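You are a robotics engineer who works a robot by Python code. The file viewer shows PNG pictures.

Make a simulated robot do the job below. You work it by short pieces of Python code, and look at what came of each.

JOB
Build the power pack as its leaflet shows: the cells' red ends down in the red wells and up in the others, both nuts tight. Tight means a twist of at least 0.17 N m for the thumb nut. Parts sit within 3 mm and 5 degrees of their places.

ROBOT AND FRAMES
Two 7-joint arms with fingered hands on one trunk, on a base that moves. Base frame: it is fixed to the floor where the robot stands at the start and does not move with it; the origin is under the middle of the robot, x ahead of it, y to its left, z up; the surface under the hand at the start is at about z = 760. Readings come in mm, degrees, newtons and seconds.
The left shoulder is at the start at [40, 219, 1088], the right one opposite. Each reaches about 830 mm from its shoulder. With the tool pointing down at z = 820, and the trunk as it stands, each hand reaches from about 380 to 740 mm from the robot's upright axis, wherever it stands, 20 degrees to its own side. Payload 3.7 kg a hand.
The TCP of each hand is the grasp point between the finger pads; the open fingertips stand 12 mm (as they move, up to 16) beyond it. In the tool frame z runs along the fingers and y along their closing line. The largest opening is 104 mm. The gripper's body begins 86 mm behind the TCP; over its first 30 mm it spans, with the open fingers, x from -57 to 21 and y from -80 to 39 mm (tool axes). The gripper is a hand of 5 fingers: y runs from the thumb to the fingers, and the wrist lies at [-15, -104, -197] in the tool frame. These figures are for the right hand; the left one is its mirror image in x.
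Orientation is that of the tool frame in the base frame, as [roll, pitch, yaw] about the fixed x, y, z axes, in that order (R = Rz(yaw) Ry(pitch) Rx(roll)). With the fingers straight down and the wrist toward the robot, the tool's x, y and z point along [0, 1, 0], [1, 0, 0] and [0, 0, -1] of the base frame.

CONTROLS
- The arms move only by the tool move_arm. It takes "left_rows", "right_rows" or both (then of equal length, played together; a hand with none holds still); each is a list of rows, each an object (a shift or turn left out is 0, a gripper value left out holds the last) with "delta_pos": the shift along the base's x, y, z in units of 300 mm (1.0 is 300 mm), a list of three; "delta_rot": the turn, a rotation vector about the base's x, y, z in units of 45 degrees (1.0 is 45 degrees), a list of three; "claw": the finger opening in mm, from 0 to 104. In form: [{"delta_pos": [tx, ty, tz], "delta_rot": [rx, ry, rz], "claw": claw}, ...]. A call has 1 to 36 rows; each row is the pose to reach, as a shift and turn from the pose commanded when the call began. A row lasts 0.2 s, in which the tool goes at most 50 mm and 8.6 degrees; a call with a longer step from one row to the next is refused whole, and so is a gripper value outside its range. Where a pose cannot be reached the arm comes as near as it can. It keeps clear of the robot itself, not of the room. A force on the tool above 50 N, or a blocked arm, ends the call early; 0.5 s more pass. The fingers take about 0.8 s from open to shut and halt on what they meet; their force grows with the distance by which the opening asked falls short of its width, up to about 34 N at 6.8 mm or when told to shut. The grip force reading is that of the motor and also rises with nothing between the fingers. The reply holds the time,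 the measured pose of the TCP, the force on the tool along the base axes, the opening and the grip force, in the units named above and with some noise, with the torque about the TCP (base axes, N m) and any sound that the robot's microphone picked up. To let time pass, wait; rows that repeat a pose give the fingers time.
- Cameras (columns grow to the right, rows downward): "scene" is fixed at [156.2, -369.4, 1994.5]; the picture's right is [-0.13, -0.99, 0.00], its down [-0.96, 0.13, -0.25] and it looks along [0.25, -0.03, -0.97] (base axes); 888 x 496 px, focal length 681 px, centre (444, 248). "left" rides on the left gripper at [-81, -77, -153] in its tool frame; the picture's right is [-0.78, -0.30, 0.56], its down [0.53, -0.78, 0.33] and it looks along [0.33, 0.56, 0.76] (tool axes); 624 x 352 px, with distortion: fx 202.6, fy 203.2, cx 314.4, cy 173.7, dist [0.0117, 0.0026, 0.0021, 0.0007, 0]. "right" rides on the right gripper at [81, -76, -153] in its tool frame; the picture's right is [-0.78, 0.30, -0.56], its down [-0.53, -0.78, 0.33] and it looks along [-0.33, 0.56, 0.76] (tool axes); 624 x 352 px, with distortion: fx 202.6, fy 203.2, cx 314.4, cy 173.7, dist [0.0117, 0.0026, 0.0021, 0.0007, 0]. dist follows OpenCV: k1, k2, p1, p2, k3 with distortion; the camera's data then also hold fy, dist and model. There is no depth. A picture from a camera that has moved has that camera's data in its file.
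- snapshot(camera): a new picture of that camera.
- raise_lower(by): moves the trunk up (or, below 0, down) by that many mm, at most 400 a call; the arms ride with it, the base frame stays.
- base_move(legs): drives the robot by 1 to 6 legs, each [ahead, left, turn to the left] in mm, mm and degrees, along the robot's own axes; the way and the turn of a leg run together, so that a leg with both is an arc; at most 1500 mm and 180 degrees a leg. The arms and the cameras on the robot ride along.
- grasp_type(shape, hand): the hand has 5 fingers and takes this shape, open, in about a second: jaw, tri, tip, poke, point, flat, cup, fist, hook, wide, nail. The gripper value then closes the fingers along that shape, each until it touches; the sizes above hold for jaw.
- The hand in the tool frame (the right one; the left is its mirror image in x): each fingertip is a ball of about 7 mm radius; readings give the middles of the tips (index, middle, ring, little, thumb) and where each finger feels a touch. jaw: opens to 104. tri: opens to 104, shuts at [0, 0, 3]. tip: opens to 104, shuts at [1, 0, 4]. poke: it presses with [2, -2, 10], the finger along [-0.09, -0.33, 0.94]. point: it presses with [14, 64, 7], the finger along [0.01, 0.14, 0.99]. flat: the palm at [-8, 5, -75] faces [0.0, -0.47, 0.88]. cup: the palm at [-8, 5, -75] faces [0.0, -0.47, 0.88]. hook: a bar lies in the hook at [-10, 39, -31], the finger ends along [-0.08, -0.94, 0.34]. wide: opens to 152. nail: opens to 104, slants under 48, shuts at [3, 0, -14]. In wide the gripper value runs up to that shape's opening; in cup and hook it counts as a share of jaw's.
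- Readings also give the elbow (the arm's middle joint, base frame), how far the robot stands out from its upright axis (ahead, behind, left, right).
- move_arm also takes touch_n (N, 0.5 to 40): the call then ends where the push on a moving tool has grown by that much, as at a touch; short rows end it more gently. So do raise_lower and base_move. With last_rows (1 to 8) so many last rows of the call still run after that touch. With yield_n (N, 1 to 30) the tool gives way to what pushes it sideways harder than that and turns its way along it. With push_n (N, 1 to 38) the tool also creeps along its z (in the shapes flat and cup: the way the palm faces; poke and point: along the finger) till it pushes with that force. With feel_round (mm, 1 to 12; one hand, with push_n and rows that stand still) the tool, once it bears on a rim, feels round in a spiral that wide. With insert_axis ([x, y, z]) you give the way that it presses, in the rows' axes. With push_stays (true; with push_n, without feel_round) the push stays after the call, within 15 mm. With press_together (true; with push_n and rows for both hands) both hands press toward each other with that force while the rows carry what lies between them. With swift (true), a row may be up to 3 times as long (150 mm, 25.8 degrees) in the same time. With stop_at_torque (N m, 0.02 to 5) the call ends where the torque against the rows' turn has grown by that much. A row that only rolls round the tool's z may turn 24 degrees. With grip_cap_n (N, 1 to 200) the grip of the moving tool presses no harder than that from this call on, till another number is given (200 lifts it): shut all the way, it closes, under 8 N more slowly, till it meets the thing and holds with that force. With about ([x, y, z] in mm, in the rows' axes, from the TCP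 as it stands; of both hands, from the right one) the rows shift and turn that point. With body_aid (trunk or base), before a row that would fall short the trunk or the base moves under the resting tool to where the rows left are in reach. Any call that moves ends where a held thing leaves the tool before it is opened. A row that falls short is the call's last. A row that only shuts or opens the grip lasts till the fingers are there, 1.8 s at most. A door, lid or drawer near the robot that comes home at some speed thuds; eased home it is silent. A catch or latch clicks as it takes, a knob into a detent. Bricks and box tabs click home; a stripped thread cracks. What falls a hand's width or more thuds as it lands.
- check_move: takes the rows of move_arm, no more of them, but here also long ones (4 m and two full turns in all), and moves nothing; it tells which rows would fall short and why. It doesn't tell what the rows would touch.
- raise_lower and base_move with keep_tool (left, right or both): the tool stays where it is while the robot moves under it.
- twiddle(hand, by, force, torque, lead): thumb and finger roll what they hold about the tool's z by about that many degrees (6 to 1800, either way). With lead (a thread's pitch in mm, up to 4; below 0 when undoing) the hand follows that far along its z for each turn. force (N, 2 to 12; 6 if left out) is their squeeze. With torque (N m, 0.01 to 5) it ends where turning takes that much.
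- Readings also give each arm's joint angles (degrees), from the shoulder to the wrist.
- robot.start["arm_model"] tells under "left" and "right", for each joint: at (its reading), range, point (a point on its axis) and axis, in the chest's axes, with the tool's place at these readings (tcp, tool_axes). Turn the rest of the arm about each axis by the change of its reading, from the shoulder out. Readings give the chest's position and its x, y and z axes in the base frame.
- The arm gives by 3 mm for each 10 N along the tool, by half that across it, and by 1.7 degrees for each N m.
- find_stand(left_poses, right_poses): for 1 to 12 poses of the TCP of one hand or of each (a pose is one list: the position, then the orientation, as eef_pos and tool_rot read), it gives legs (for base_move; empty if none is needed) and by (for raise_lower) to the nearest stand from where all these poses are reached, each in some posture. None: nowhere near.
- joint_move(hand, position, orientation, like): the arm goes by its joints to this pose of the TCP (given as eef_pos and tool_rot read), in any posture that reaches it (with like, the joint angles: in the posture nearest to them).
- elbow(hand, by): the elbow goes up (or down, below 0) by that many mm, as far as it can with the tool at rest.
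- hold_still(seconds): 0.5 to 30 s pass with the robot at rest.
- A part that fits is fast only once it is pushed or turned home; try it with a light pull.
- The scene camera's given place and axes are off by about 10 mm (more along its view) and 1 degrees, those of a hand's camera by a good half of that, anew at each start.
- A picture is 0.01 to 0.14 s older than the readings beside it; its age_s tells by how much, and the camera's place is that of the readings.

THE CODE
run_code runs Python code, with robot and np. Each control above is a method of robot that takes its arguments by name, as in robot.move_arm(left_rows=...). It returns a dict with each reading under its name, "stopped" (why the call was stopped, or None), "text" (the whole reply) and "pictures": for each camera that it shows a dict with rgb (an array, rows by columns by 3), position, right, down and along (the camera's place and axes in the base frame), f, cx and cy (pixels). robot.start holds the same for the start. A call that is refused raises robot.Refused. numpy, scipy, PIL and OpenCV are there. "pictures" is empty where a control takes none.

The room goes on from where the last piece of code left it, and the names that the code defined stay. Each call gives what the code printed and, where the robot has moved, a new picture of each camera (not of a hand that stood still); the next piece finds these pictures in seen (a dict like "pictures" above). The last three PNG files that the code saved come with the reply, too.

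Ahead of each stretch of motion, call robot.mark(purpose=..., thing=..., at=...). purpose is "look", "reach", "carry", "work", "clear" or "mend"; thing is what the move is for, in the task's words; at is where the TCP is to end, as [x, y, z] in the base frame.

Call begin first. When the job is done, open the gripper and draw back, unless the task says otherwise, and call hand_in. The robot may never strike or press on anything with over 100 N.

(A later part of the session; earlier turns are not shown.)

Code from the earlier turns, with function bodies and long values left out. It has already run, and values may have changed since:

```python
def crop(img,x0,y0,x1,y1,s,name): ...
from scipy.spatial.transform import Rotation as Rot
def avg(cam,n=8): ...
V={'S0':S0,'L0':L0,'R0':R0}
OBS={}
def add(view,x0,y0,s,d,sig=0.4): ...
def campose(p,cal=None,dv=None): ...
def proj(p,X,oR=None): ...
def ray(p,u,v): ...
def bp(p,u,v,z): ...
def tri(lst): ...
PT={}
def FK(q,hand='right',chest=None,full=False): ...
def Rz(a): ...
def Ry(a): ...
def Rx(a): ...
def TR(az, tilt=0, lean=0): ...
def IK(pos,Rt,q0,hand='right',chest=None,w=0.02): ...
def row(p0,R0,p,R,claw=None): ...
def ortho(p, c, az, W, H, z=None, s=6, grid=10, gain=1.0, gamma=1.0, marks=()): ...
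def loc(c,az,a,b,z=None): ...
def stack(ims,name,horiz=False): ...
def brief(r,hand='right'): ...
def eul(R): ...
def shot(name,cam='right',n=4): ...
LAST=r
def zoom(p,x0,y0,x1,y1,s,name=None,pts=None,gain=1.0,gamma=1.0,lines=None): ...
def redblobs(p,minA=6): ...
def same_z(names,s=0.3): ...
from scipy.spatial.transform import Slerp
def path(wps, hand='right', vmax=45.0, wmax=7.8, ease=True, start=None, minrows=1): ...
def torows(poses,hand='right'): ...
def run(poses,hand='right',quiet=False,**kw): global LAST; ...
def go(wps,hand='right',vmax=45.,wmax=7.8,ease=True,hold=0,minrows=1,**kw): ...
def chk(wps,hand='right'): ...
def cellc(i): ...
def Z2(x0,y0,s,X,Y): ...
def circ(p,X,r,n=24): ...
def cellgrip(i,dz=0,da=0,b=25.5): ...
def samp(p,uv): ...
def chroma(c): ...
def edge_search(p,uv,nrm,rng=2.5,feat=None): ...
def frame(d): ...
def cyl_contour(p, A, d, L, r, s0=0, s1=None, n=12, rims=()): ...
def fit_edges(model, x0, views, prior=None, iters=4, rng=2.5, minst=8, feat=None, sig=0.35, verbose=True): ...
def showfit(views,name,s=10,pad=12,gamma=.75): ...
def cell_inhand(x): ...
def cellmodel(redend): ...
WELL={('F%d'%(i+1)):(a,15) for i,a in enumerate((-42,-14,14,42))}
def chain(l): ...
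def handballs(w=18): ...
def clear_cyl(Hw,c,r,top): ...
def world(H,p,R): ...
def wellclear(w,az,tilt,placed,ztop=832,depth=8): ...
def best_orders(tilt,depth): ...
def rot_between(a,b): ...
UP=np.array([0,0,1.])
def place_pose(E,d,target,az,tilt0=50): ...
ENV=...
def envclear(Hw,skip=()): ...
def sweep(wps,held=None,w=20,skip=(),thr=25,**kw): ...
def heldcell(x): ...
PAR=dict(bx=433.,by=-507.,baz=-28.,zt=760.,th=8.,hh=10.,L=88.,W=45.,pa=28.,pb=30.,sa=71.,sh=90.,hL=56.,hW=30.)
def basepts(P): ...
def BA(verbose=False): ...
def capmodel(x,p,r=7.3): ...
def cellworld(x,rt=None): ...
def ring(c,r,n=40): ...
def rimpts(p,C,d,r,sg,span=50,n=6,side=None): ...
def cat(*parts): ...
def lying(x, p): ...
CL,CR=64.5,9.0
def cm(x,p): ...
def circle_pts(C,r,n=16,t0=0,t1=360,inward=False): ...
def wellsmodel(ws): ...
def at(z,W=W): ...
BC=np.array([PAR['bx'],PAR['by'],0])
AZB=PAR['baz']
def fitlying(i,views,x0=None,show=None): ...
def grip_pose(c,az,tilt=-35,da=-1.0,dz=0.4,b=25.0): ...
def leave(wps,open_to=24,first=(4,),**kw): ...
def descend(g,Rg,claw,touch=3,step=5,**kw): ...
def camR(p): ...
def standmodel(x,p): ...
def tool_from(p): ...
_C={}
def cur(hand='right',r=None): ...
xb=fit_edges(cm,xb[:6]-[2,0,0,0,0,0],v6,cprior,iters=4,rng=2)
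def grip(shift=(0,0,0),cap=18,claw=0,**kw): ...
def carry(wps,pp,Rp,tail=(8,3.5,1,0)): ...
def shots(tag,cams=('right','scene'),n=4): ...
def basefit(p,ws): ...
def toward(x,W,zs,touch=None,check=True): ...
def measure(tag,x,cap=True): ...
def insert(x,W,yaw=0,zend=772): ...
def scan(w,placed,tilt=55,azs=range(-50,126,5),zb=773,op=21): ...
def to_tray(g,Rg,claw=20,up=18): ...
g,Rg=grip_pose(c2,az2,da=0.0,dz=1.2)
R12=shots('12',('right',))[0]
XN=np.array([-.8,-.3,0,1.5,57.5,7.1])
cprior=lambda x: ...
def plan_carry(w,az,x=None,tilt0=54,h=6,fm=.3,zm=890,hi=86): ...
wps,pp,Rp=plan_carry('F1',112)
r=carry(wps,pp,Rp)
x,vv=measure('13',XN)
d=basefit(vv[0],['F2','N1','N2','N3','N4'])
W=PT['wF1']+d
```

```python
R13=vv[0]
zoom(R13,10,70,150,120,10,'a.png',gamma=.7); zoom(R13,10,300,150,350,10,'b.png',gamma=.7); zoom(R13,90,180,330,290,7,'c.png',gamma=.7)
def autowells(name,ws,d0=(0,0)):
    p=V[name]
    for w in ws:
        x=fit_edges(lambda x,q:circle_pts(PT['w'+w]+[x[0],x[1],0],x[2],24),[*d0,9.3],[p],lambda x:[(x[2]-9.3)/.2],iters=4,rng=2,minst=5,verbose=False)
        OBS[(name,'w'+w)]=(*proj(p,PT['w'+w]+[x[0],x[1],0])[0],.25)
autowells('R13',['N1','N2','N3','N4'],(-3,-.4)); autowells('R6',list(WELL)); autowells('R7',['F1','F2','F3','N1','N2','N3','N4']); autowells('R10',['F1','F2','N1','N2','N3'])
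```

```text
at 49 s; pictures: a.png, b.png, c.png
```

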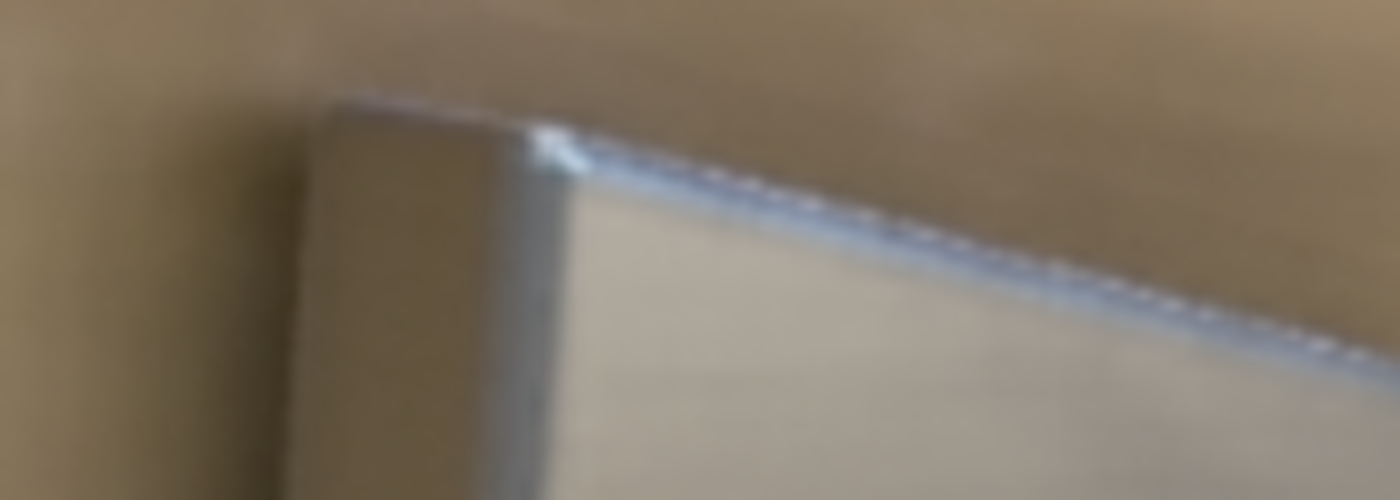

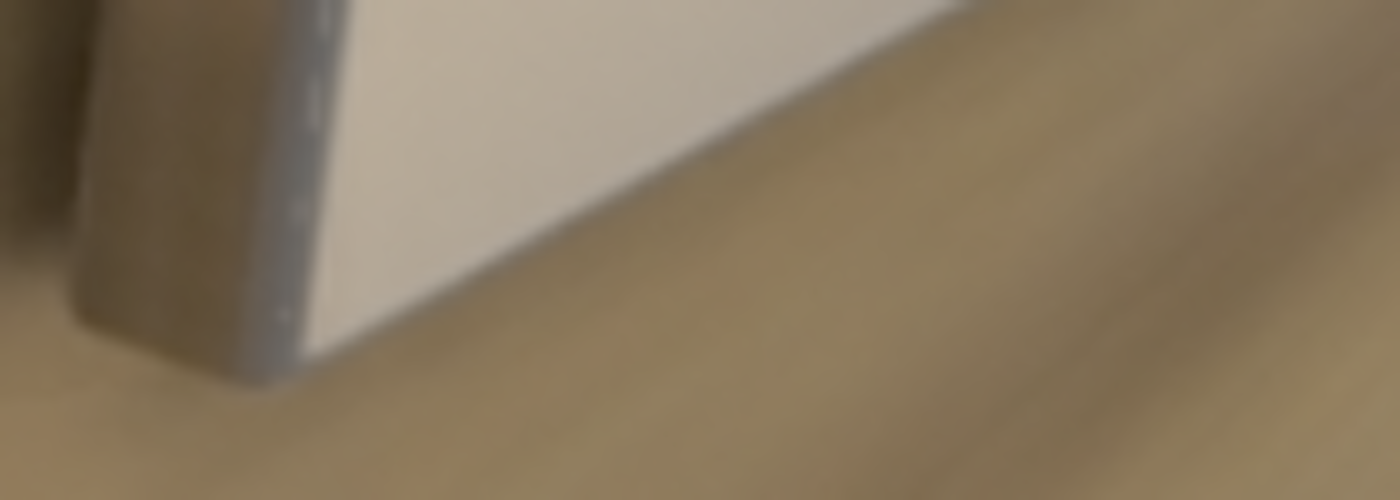

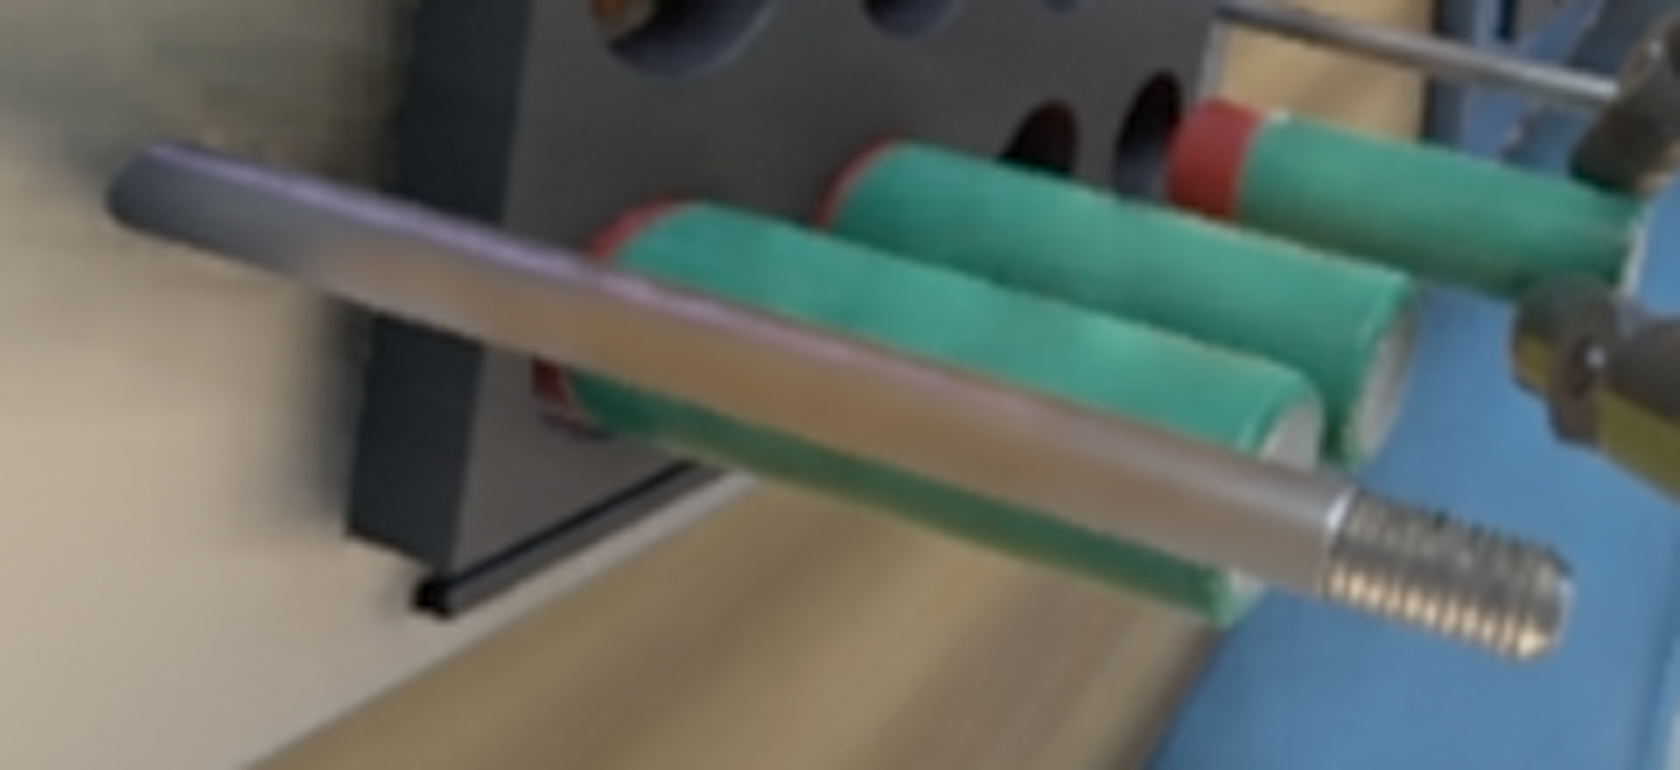

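```python
add('R13',10,70,10,dict(bsNR=(555,128),bsNRb=(320,95)),.9); add('R13',10,300,10,dict(bsFR=(283,392),bsFRb=(68,315)),.9)
add('R13',90,180,7,dict(studRb=(155,187),studR=(1555,608),hFR=(451,570),hFRb=(347,533)),.5)
add('R13',130,60,5,dict(hNR=(203,424),hNRb=(127,412),hNL=(688,477),bsNL=(716,402)),.5)
BA(True)
```

```text
scene [-11.49   6.76   3.25  -0.11  -1.07   0.45] +- [4.26 4.41 1.53 0.2  0.19 0.07]
left [ 1.9  -4.3  -1.74  0.34 -0.1  -0.08] +- [1.67 1.79 1.41 0.23 0.24 0.16]
right [-3.44 -2.02 -0.83 -0.11  0.28  0.61] +- [0.67 0.42 0.42 0.11 0.09 0.07]
 dv L0 [ 0.01 -0.02  0.01 -0.   -0.02 -0.  ]
 dv R0 [ 0.09 -0.09  0.11 -0.05 -0.07 -0.01]
 dv R10 [-0.07  0.   -0.16  0.07  0.01 -0.04]
 dv R13 [ 0.05  0.03 -0.23 -0.05  0.    0.02]
 dv R2 [-0.3  -0.18  0.16 -0.04  0.14  0.01]
 dv R3 [ 0.11  0.35 -0.12  0.1  -0.04  0.01]
 dv R4 [ 0.14 -0.17 -0.08 -0.1  -0.03  0.01]
 dv R6 [-0.1   0.14  0.03 -0.05 -0.02  0.01]
 dv R7 [ 0.08 -0.08  0.26 -0.06 -0.06 -0.01]
{'bx': '430.79+-0.25', 'by': '-509.24+-0.26', 'baz': '-28.41+-0.12', 'zt': '763.16+-0.77', 'th': '9.59+-0.23', 'hh': '9.55+-0.15', 'L': '87.06+-0.26', 'W': '45.41+-0.17', 'pa': '27.95+-0.09', 'pb': '30.22+-0.15', 'sa': '69.94+-0.22', 'sh': '90.04+-0.35', 'hL': '55.36+-0.19', 'hW': '29.46+-0.14'}
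nutA [545.55  85.41 774.81] +- [1.02 1.08 1.36] 5
nutB [561.09  40.2  774.8 ] +- [1.05 0.93 1.37] 3
ringA [ 568.5  -109.75  776.2 ] +- [0.96 0.66 1.56] 3
ringB [ 582.93 -156.04  776.21] +- [0.96 0.64 1.56] 3
pcbL [536.93   0.02 772.69] +- [1.   0.94 1.98] 3
pcbR [ 508.05 -137.49  772.49] +- [0.77 0.46 1.41] 6
plF [ 612.93 -215.82  779.88] +- [1.04 0.67 1.89] 3
plN [ 476.13 -185.54  779.79] +- [0.7  0.46 1.57] 4
redL [485.84   9.18 770.59] +- [0.87 0.88 1.78] 3
redR [ 459.97 -104.73  772.14] +- [0.7  0.51 1.59] 4
bluF [ 557.55 -274.36  770.92] +- [0.88 0.68 1.78] 3
bluN [ 444.38 -247.72  769.78] +- [2.35 0.75 7.86] 2
tubeA [ 419.95 -170.71  820.11] +- [0.61 0.36 1.62] 4
tubeB [ 411.83 -205.39  820.11] +- [0.83 0.61 1.65] 2
cvTNR [590.2  -78.92 869.76] +- [0.93 0.63 0.97] 3
cvTFR [671.17 -97.09 869.75] +- [1.14 0.72 1.09] 3
cvBNR [590.22 -78.72 765.04] +- [0.97 0.68 1.84] 3
cvBNL [630.01  93.14 761.41] +- [1.49 1.56 2.53] 3
bump1 [ 404.43 -240.94  764.97] +- [0.8  0.63 1.39] 2
bump2 [ 380.74 -161.57  764.99] +- [0.61 0.42 1.38] 4
pcbNL [509.7   14.06 770.83] +- [0.93 0.94 1.88] 3
pcbNR [ 477.14 -140.47  771.28] +- [0.72 0.47 1.54] 5
pcbFL [566.22   0.75 776.58] +- [1.13 1.01 2.13] 3
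pcbFR [ 534.92 -152.22  772.87] +- [0.85 0.48 1.43] 5
plNL [ 474.35 -154.8   780.86] +- [0.94 0.5  3.06] 4
plNR [ 461.93 -211.91  773.01] +- [0.71 0.58 1.66] 3
plFL [ 627.5  -189.62  784.63] +- [1.11 0.68 1.95] 3
plFR [ 614.58 -245.81  774.56] +- [1.04 0.74 2.01] 3
cvTNL [628.09  88.97 869.79] +- [1.22 1.19 0.92] 4
bump3 [ 372.54 -196.74  764.96] +- [0.65 0.47 1.4 ] 2
cvTFL [710.3   70.32 869.75] +- [1.6  1.34 1.07] 2
tabNL [458.14 397.57 770.41] +- [ 1.84 21.64  9.34] 2
band1 [485.12 105.52 775.66] +- [1.01 1.18 1.31] 5
band2 [424.16  83.52 776.96] +- [1.1  1.45 1.42] 3
band3 [416.46  50.73 776.92] +- [0.93 1.15 1.46] 4
band4 [462.39   5.9  775.66] +- [0.88 0.92 1.35] 5
band5 [455.19 -27.02 775.63] +- [0.87 0.83 1.36] 4
band6 [393.96 -48.43 776.99] +- [0.82 0.85 1.46] 4
band7 [386.34 -81.04 777.  ] +- [0.79 0.74 1.46] 4
band8 [ 432.28 -126.02  775.67] +- [0.77 0.62 1.36] 4
L0 rms 0.31 []
R0 rms 0.39 []
R10 rms 0.19 []
R13 rms 0.67 [('bsNL', [1.0, 0.9]), ('hNR', [0.6, 1.1]), ('bsNR', [-0.4, 0.9])]
R2 rms 0.35 []
R3 rms 0.41 []
R4 rms 0.28 []
R6 rms 0.54 [('hNR', [-0.3, 1.2])]
R7 rms 0.21 []
S0 rms 0.32 []
at 49 s; pictures: none, as the robot has not moved
```

```python
def update_env():
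    global BC,AZB
    BC=np.array([PAR['bx'],PAR['by'],0]); AZB=PAR['baz']
    ENV.update(studL=('c',PT['studL'],3,863.5),studR=('c',PT['studR'],3,863.5),holder=('b',BC,AZB,56,30,782.5))
    for w in WELL:
        if w in ENV: ENV[w]=('c',PT['w'+w],9,837.5)
update_env()
for t,x0 in (('6',xb),('9',XN),('10',XN)):
    fit_edges(cm,fit_edges(cm,x0,[V['R'+t]],cprior,iters=5,rng=4),[V['R'+t],V['S'+t]],cprior,iters=4,rng=2)
x=fit_edges(cm,XN,[R13],cprior,iters=6,rng=4); showfit([R13],'a.png',s=14); print(cellworld(x))
d=basefit(R13,['N1','N2','N3','N4']); W=PT['wF1']+d; print(W)
E,dd=cell_inhand(x); pt,Rt=cur(); S=V['S13']
zoom(S,480,210,530,260,20,'b.png',gamma=.7,lines=[ring(pt+Rt@(E+CL*dd),7.2),ring(pt+Rt@(E+CL*dd),9)])
```

```text
fit [-1.39  0.26 -2.43  7.74 56.2   7.1 ] +- [0.49 1.11 0.44 0.83 0.25 1.  ] n [40] rms 0.26
fit [-0.87  2.01 -2.6   6.49 56.52  6.98] +- [0.16 0.21 0.26 0.39 0.13 0.16] n [40, 16] rms 0.25
fit [-2.91  0.52  0.95  0.28 57.6   7.1 ] +- [0.49 1.13 0.5  1.02 0.27 1.  ] n [40] rms 0.3
fit [-2.64  1.29  0.77 -0.34 57.75  7.54] +- [0.18 0.24 0.29 0.46 0.13 0.18] n [40, 16] rms 0.29
fit [-3.36  0.36  0.96  2.06 58.17  7.1 ] +- [0.47 1.1  0.44 0.91 0.26 1.  ] n [40] rms 0.26
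fit [-2.52  2.63  0.35  0.31 58.64  7.18] +- [0.16 0.21 0.27 0.44 0.12 0.16] n [40, 16] rms 0.25
fit [-0.61  2.04  0.59  3.87 57.45  7.1 ] +- [0.5  1.1  0.48 0.89 0.26 1.  ] n [40] rms 0.28
(array([ 468.47, -475.09,  787.52]), array([-0.03, -0.03,  1.  ]))
fit [-0.02 -0.02  0.13] +- [0.14 0.18 0.16] n [80] rms 0.23
[ 464.   -479.58  782.43]
at 49 s; pictures: a.png, b.png
```

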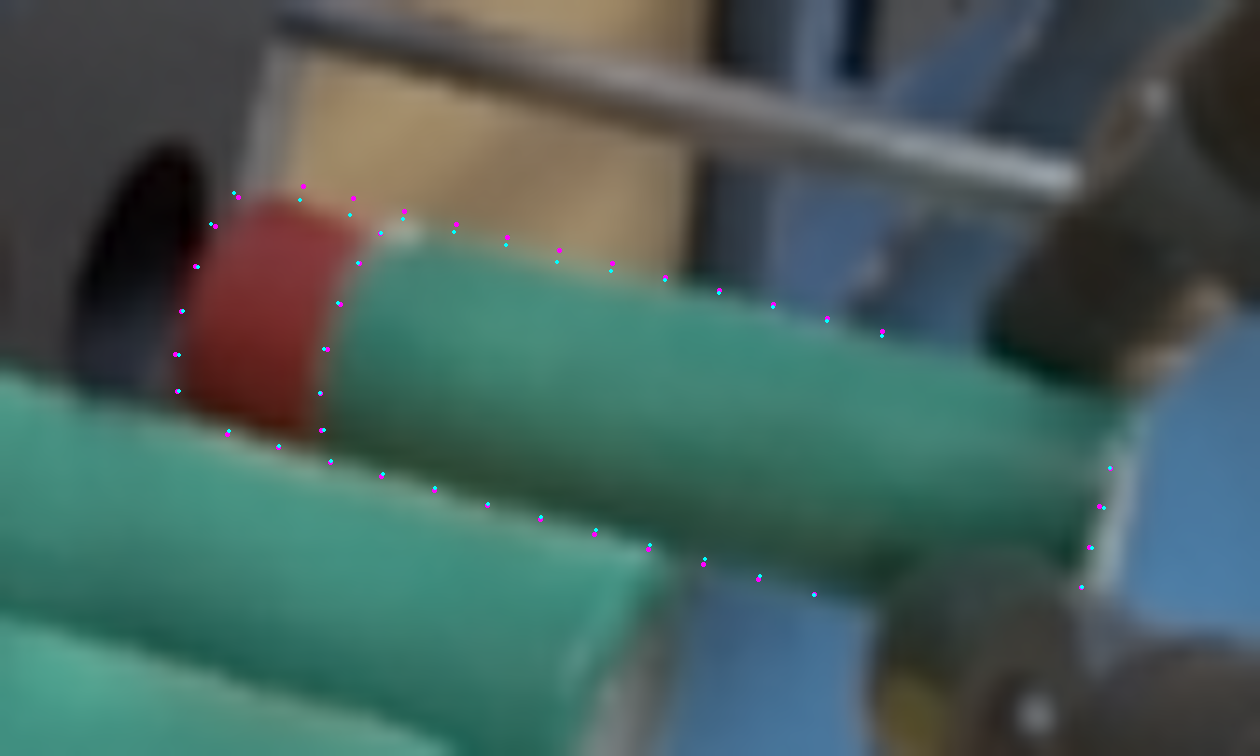

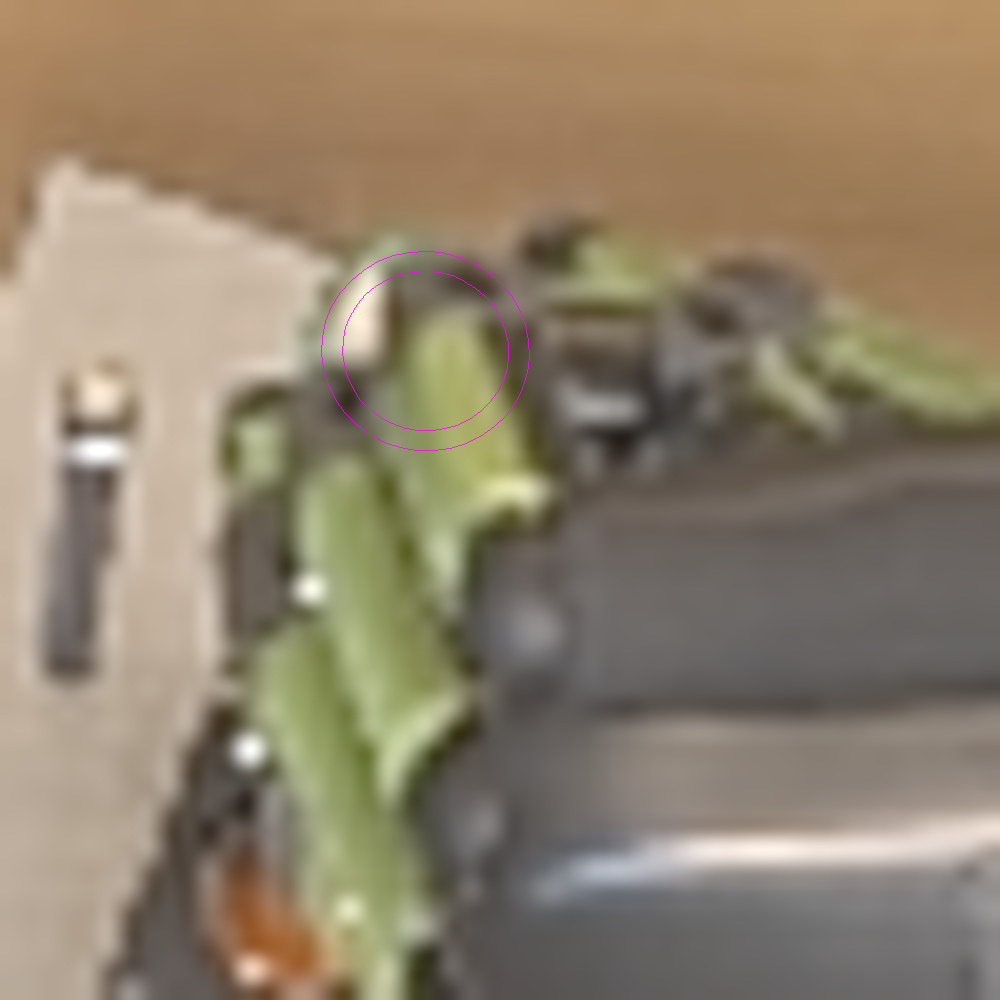

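```python
XN=np.array([-1.3,2.2,0,2,57.5,7.1]); cprior=lambda x:(x-XN)/[1.2,1.2,4,6,3,.15]
def capmodel(x,p,r=7.2):
    E,d=cell_inhand(x); pt,Rt=p['rt']; C=pt+Rt@(E+CL*d); t0,t1=p.get('arc',(0,360))
    return circle_pts(C,r,16 if t1-t0>200 else 8,t0,t1)
S['arc']=(30,115)
x=fit_edges(cm,x,[R13,S],cprior,iters=4,rng=1.5); showfit([R13,S],'b.png',s=16); print(cellworld(x))
robot.mark(purpose="carry",thing="cell 2 into the red well",at=(cur()[0]+[-4,-4,-15]).tolist())
toward(x,W,[787,786,785])
def measure(tag,x,arc=None,cap=True):
    vv=shots(tag); vv[1]['cap']=True
    if arc: vv[1]['arc']=arc
    x=fit_edges(cm,x,vv[:1],cprior,iters=6,rng=5,verbose=False)
    use=vv if cap else vv[:1]
    x=fit_edges(cm,x,use,cprior,iters=4,rng=1.7); showfit(use,'a.png',s=14); print('bottom, axis',cellworld(x)); return x,vv
x,vv=measure('14',x,(30,115)); d=basefit(vv[0],['N1','N2','N3','N4']); W=PT['wF1']+d; print(W)
```

```text
fit [-1.27  0.78  1.15  4.7  57.19  7.06] +- [0.21 0.35 0.33 0.46 0.14 0.15] n [40, 8] rms 0.31
(array([ 468.09, -475.35,  787.87]), array([-0.04, -0.04,  1.  ]))
{'studL': 7.4, 'F3': 6.1}
t 49.8 stopped: None | pos [457.9, -479.3, 845.9] rot [-178.2, 50.6, -156.9] F [0.1, -0.4, -0.6] T [0.02, -0.01, 0.01] w 10.8 gf 18.2
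  q [19.7, 75.3, -19.0, 68.5, 135.4, -80.9, -153.8] tips [0.8, 11.6, 4.1] [-0.6, -12.9, 2.2] chest [1.1, -2.4, 1087.3]
  >> right_touch: [[-0.5, 8.1, 5.4], -, -, -, [-0.9, -7.3, 4.6]]
  >> right joints allow a turn about the tool's z of: [160.0, -40.0]
fit [-0.86  1.53  0.32  4.98 56.99  7.1 ] +- [0.2  0.33 0.34 0.48 0.15 0.15] n [40, 8] rms 0.26
bottom, axis (array([ 463.66, -478.47,  784.97]), array([-0.01,  0.01,  1.  ]))
fit [-1.35  0.72  0.03] +- [0.14 0.17 0.17] n [80] rms 0.23
[ 462.67 -478.84  782.33]
at 50 s; pictures: scene, b.png, a.png
```

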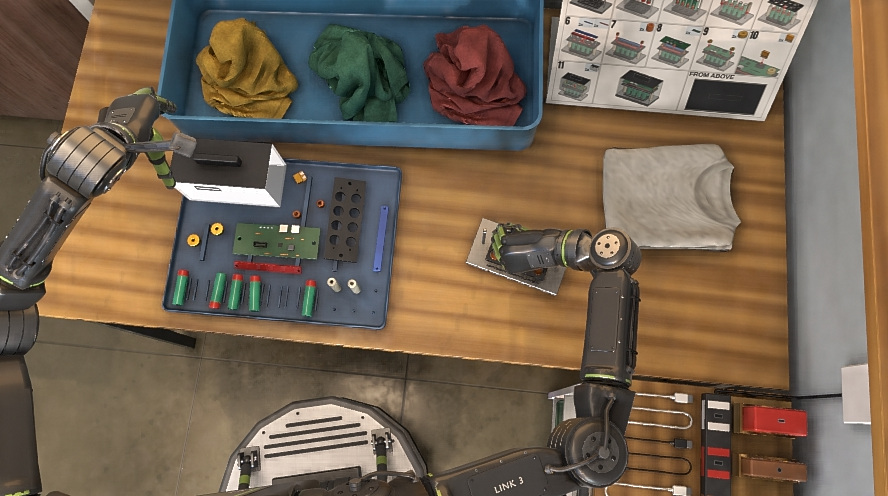

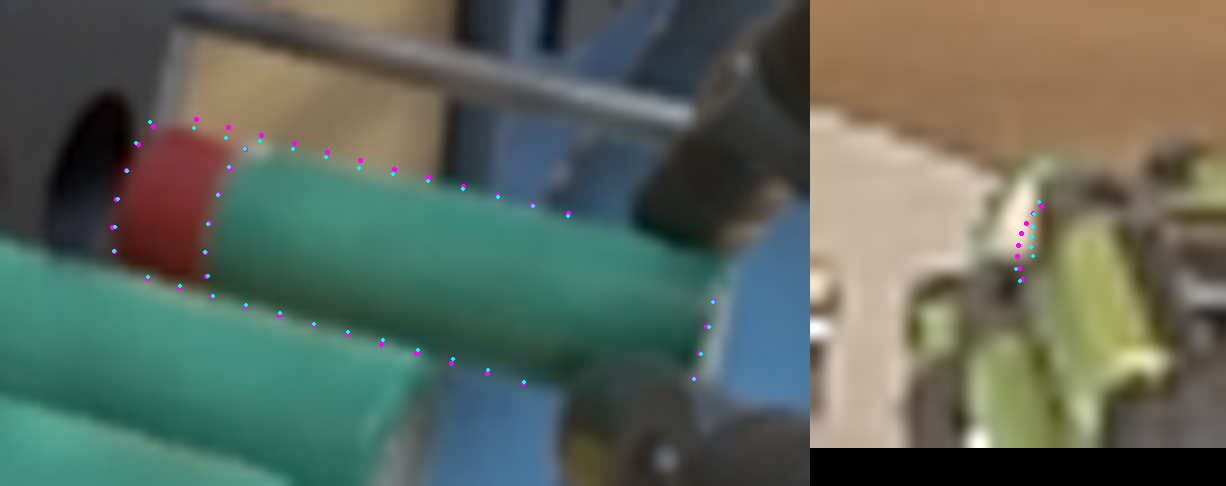

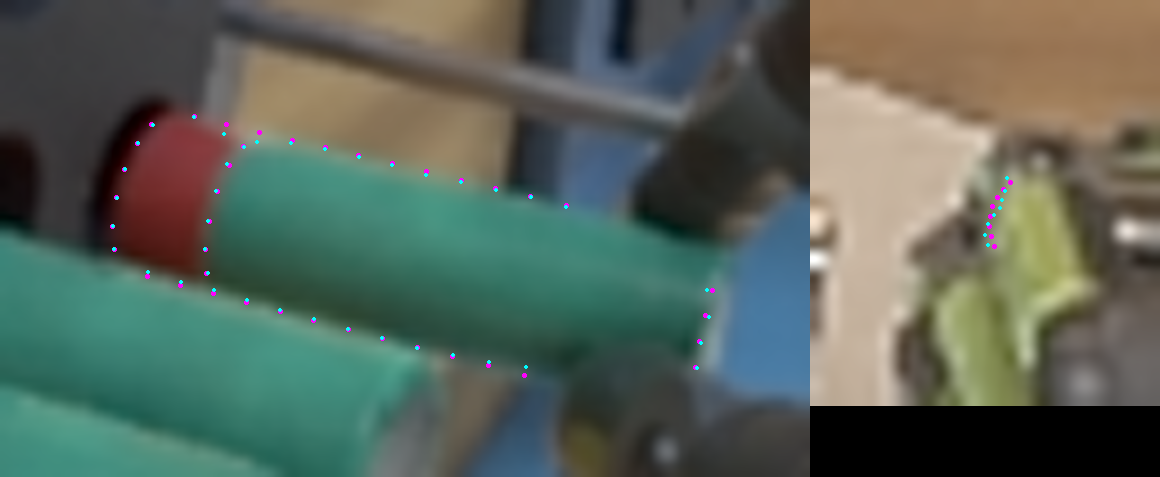

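```python
def resect(p,ws,extra=None):
    p.pop('dv',None)
    def m(x,q):
        d=np.array(x[:3]); parts=[circle_pts(PT['w'+w]+d,9.3,20) for w in ws]
        if extra: parts+=extra(d,q)
        return cat(*parts)
    d=fit_edges(m,[0,0,0],[p],lambda x:x/[1,1,.7],iters=4,rng=2.2,minst=5)
    p['dv']=np.r_[-d,0,0,0]; t,R=tool_from(p); p['rt']=(t-d,R); return d
def setcur(p): _C[('right',id(LAST),LAST.get('time_s'))]=p['rt']
def studs(names,z0=15,z1=72): return lambda d,q:[cyl_contour(q,PT[n+'b']+d,UP,90,2.9,z0,z1,8) for n in names]
R14=vv[0]; resect(R14,['N1','N2','N3','N4'],studs(['studR'],3,20)); setcur(R14)
cprior=lambda x:(x-XN-[0,.6,0,0,0,0])/[1.2,.7,4,6,3,.15]
x=fit_edges(cm,x,[R14],cprior,iters=4,rng=1.7); print(cellworld(x),PT['wF1'])
r=insert(x,PT['wF1'])
vv=shots('15'); zoom(vv[0],200,130,380,290,8,'b.png',gamma=.55)
```

```text
fit [-1.3   0.8  -0.04] +- [0.12 0.1  0.12] n [96] rms 0.25
fit [-0.37  2.9   0.02  3.95 57.25  7.1 ] +- [0.35 0.65 0.43 0.64 0.19 0.15] n [40] rms 0.25
(array([ 465.19, -478.97,  784.65]), array([0.  , 0.02, 1.  ])) [ 464.02 -479.56  782.3 ]
t 51.3 stopped: stopped in row 5 (right hand): the force on the tool changed by as much as was asked; the commanded pose now lies on the row's line, as far along as the tool got | pos [457.3, -479.7, 843.6] rot [180.0, 51.2, -158.1] F [0.1, -0.2, 0.7] T [0.01, 0.02, 0.02] w 10.8 gf 18.1
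  q [19.7, 74.4, -18.7, 66.9, 135.9, -82.1, -154.5] tips [0.8, 11.6, 4.1] [-0.6, -12.9, 2.2] chest [1.1, -2.3, 1087.3]
  >> right_touch: [[-0.1, 8.5, 4.6], -, -, -, [-1.6, -8.3, 4.2]]
  >> right joints allow a turn about the tool's z of: [160.0, -40.0]
  >> stopped in row 5 (right hand): the force on the tool changed by as much as was asked; the commanded pose now lies on the row's line, as far along as the tool got
bottom [ 465.22 -479.7   783.16]
at 51 s; pictures: scene, b.png
```

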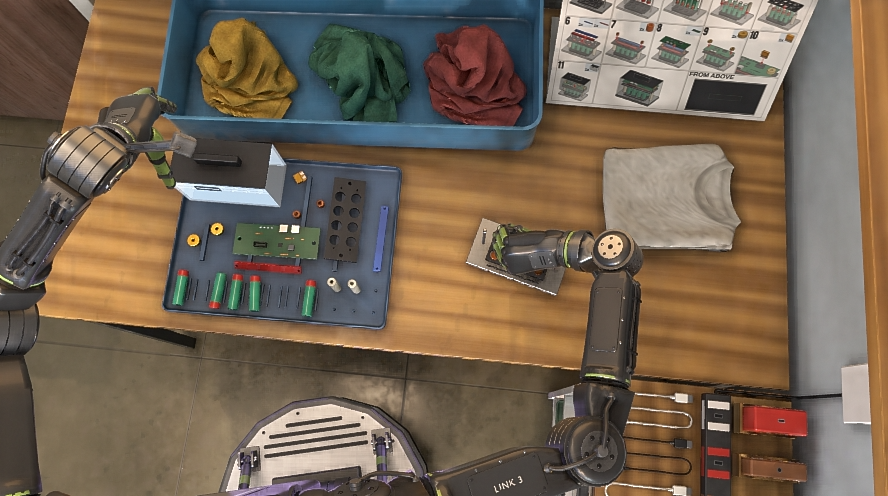

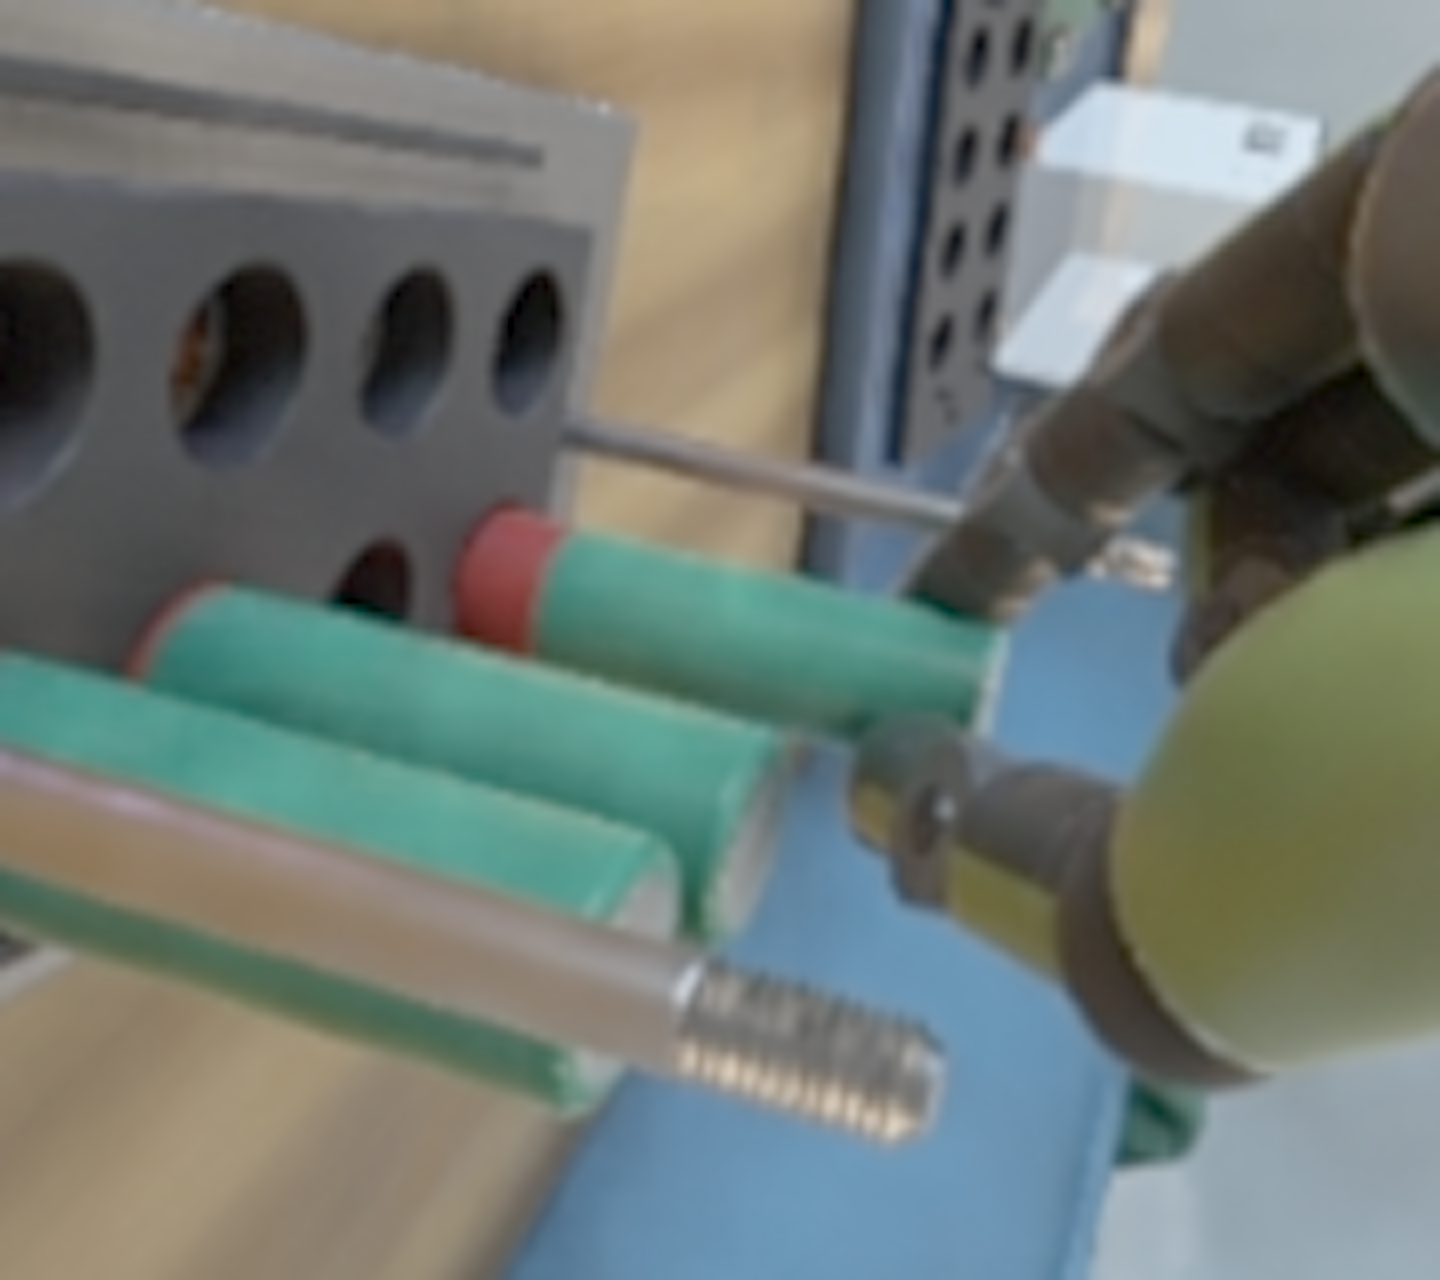

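```python
R15=vv[0]; resect(R15,['N1','N2','N3','N4'],studs(['studR'],3,20)); setcur(R15)
x1=fit_edges(cm,x,[R15],cprior,iters=4,rng=1.7); print(cellworld(x1),PT['wF1'])
x2=fit_edges(cm,x,[R15],lambda x:np.r_[cprior(x)*[1,.4,1,1,1,1],(cellworld(x)[0][2]-782.3)/.15],iters=4,rng=1.7); print(cellworld(x2),PT['wF1'])
zoom(R15,245,180,295,225,24,'b.png',gamma=.5,lines=[ring(PT['wF1'],9.4),ring(cellworld(x2)[0],9)]); zoom(R15,245,180,295,225,24,'c.png',gamma=.5)
```

```text
fit [ 0.84 -0.51  0.95] +- [0.13 0.11 0.12] n [95] rms 0.27
fit [-0.05  3.   -0.26  3.85 57.12  7.1 ] +- [0.35 0.65 0.43 0.65 0.18 0.15] n [40] rms 0.26
(array([ 464.38, -479.17,  782.32]), array([-0.,  0.,  1.])) [ 464.02 -479.56  782.3 ]
fit [ 0.03  3.22 -0.32  3.68 57.15  7.1 ] +- [0.32 0.61 0.43 0.69 0.11 0.15] n [40] rms 0.26
(array([ 464.41, -479.12,  782.28]), array([0.  , 0.01, 1.  ])) [ 464.02 -479.56  782.3 ]
at 51 s; pictures: b.png, c.png
```

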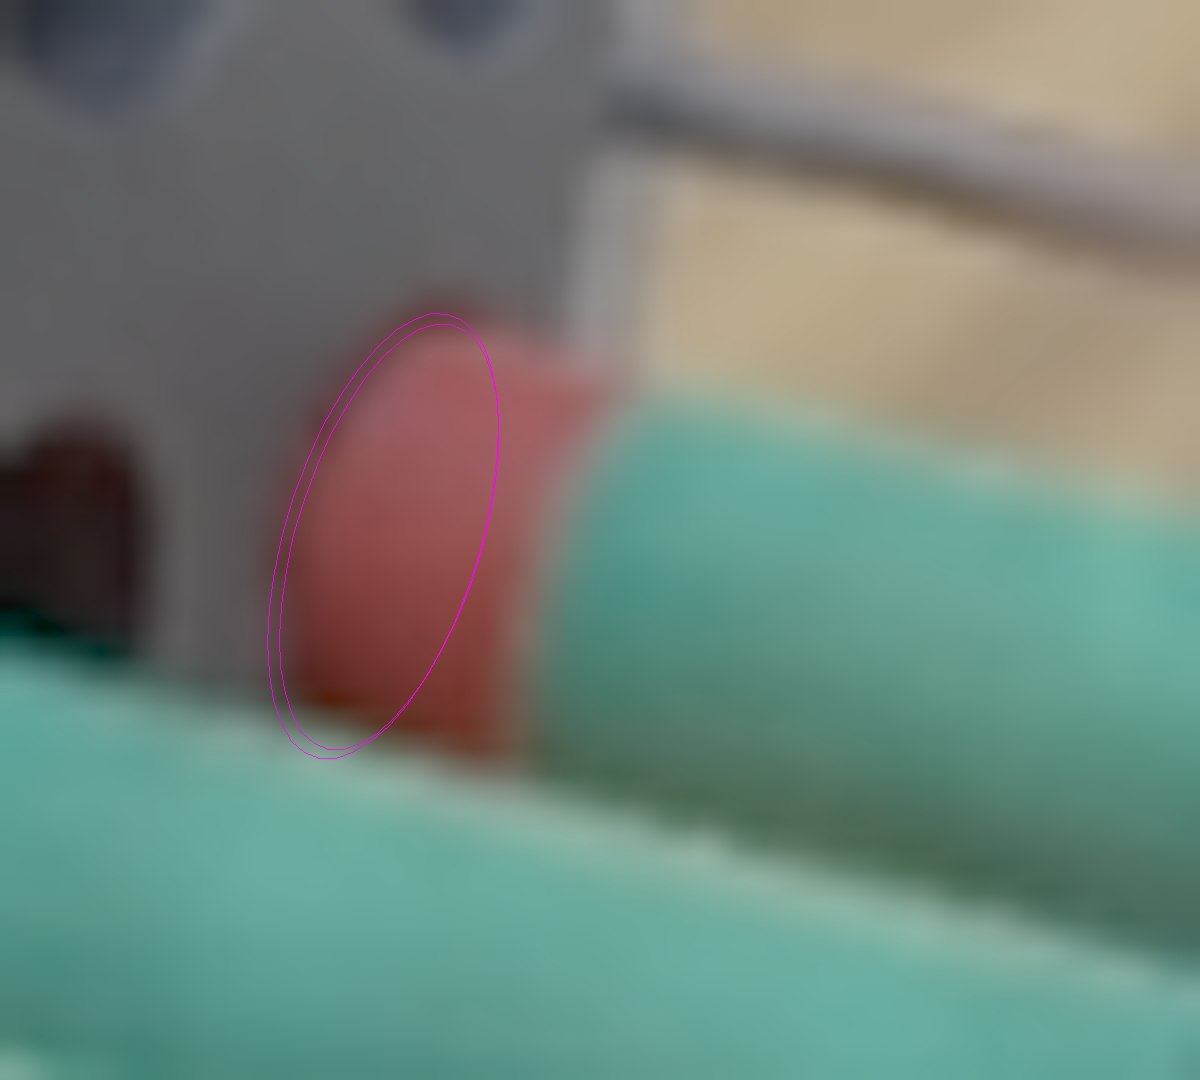

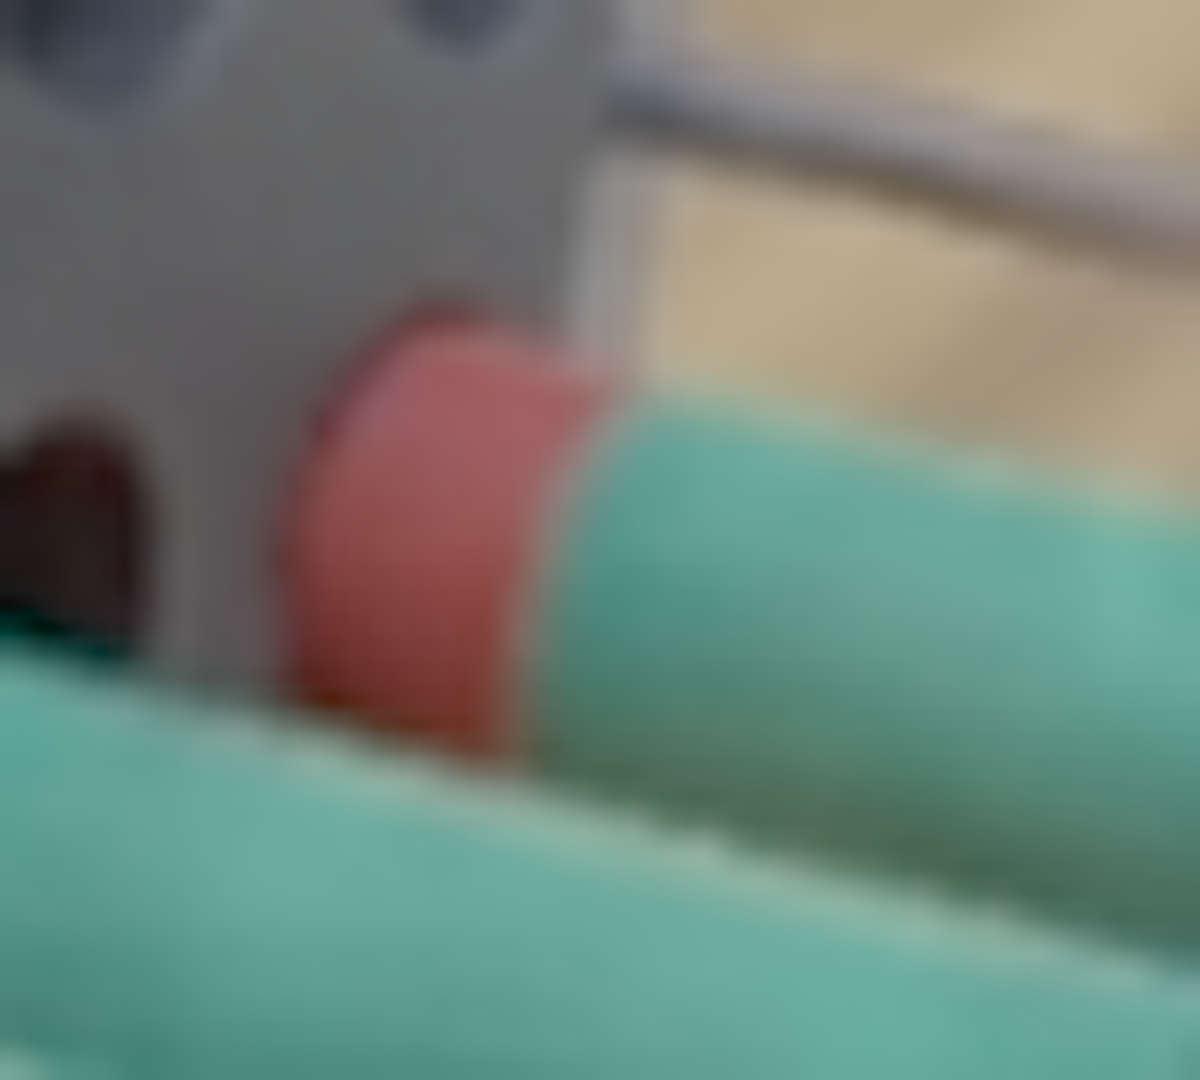

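```python
p,R=cur(); s=np.array([-.9,.15,0])
r=run([(p+s*.6+[0,0,.4],R,None)]+[(p+s+[0,0,-h],R,None) for h in (0,1,2.2,3.5,5,6.5,8,9.5,10.5)],touch_n=3)
print('bottom',cellworld(x2)[0])
vv=shots('16'); zoom(vv[0],200,130,380,290,8,'b.png',gamma=.55)
```

```text
t 52.8 stopped: stopped in row 5 (right hand): the force on the tool changed by as much as was asked; the commanded pose now lies on the row's line, as far along as the tool got | pos [457.6, -481.7, 844.6] rot [180.0, 51.2, -158.1] F [0.8, 0.6, -0.2] T [0.0, -0.02, 0.0] w 10.8 gf 18.1
  q [19.4, 74.5, -18.5, 66.9, 136.0, -82.2, -154.7] tips [0.3, 10.9, 3.4] [-0.4, -14.5, 1.9] chest [1.1, -2.3, 1087.3]
  >> right_touch: [[0.1, 8.5, 4.7], -, -, -, [-0.6, -9.1, 3.8]]
  >> right joints allow a turn about the tool's z of: [160.0, -40.0]
  >> stopped in row 5 (right hand): the force on the tool changed by as much as was asked; the commanded pose now lies on the row's line, as far along as the tool got
bottom [ 462.75 -479.85  782.04]
at 53 s; pictures: scene, b.png
```

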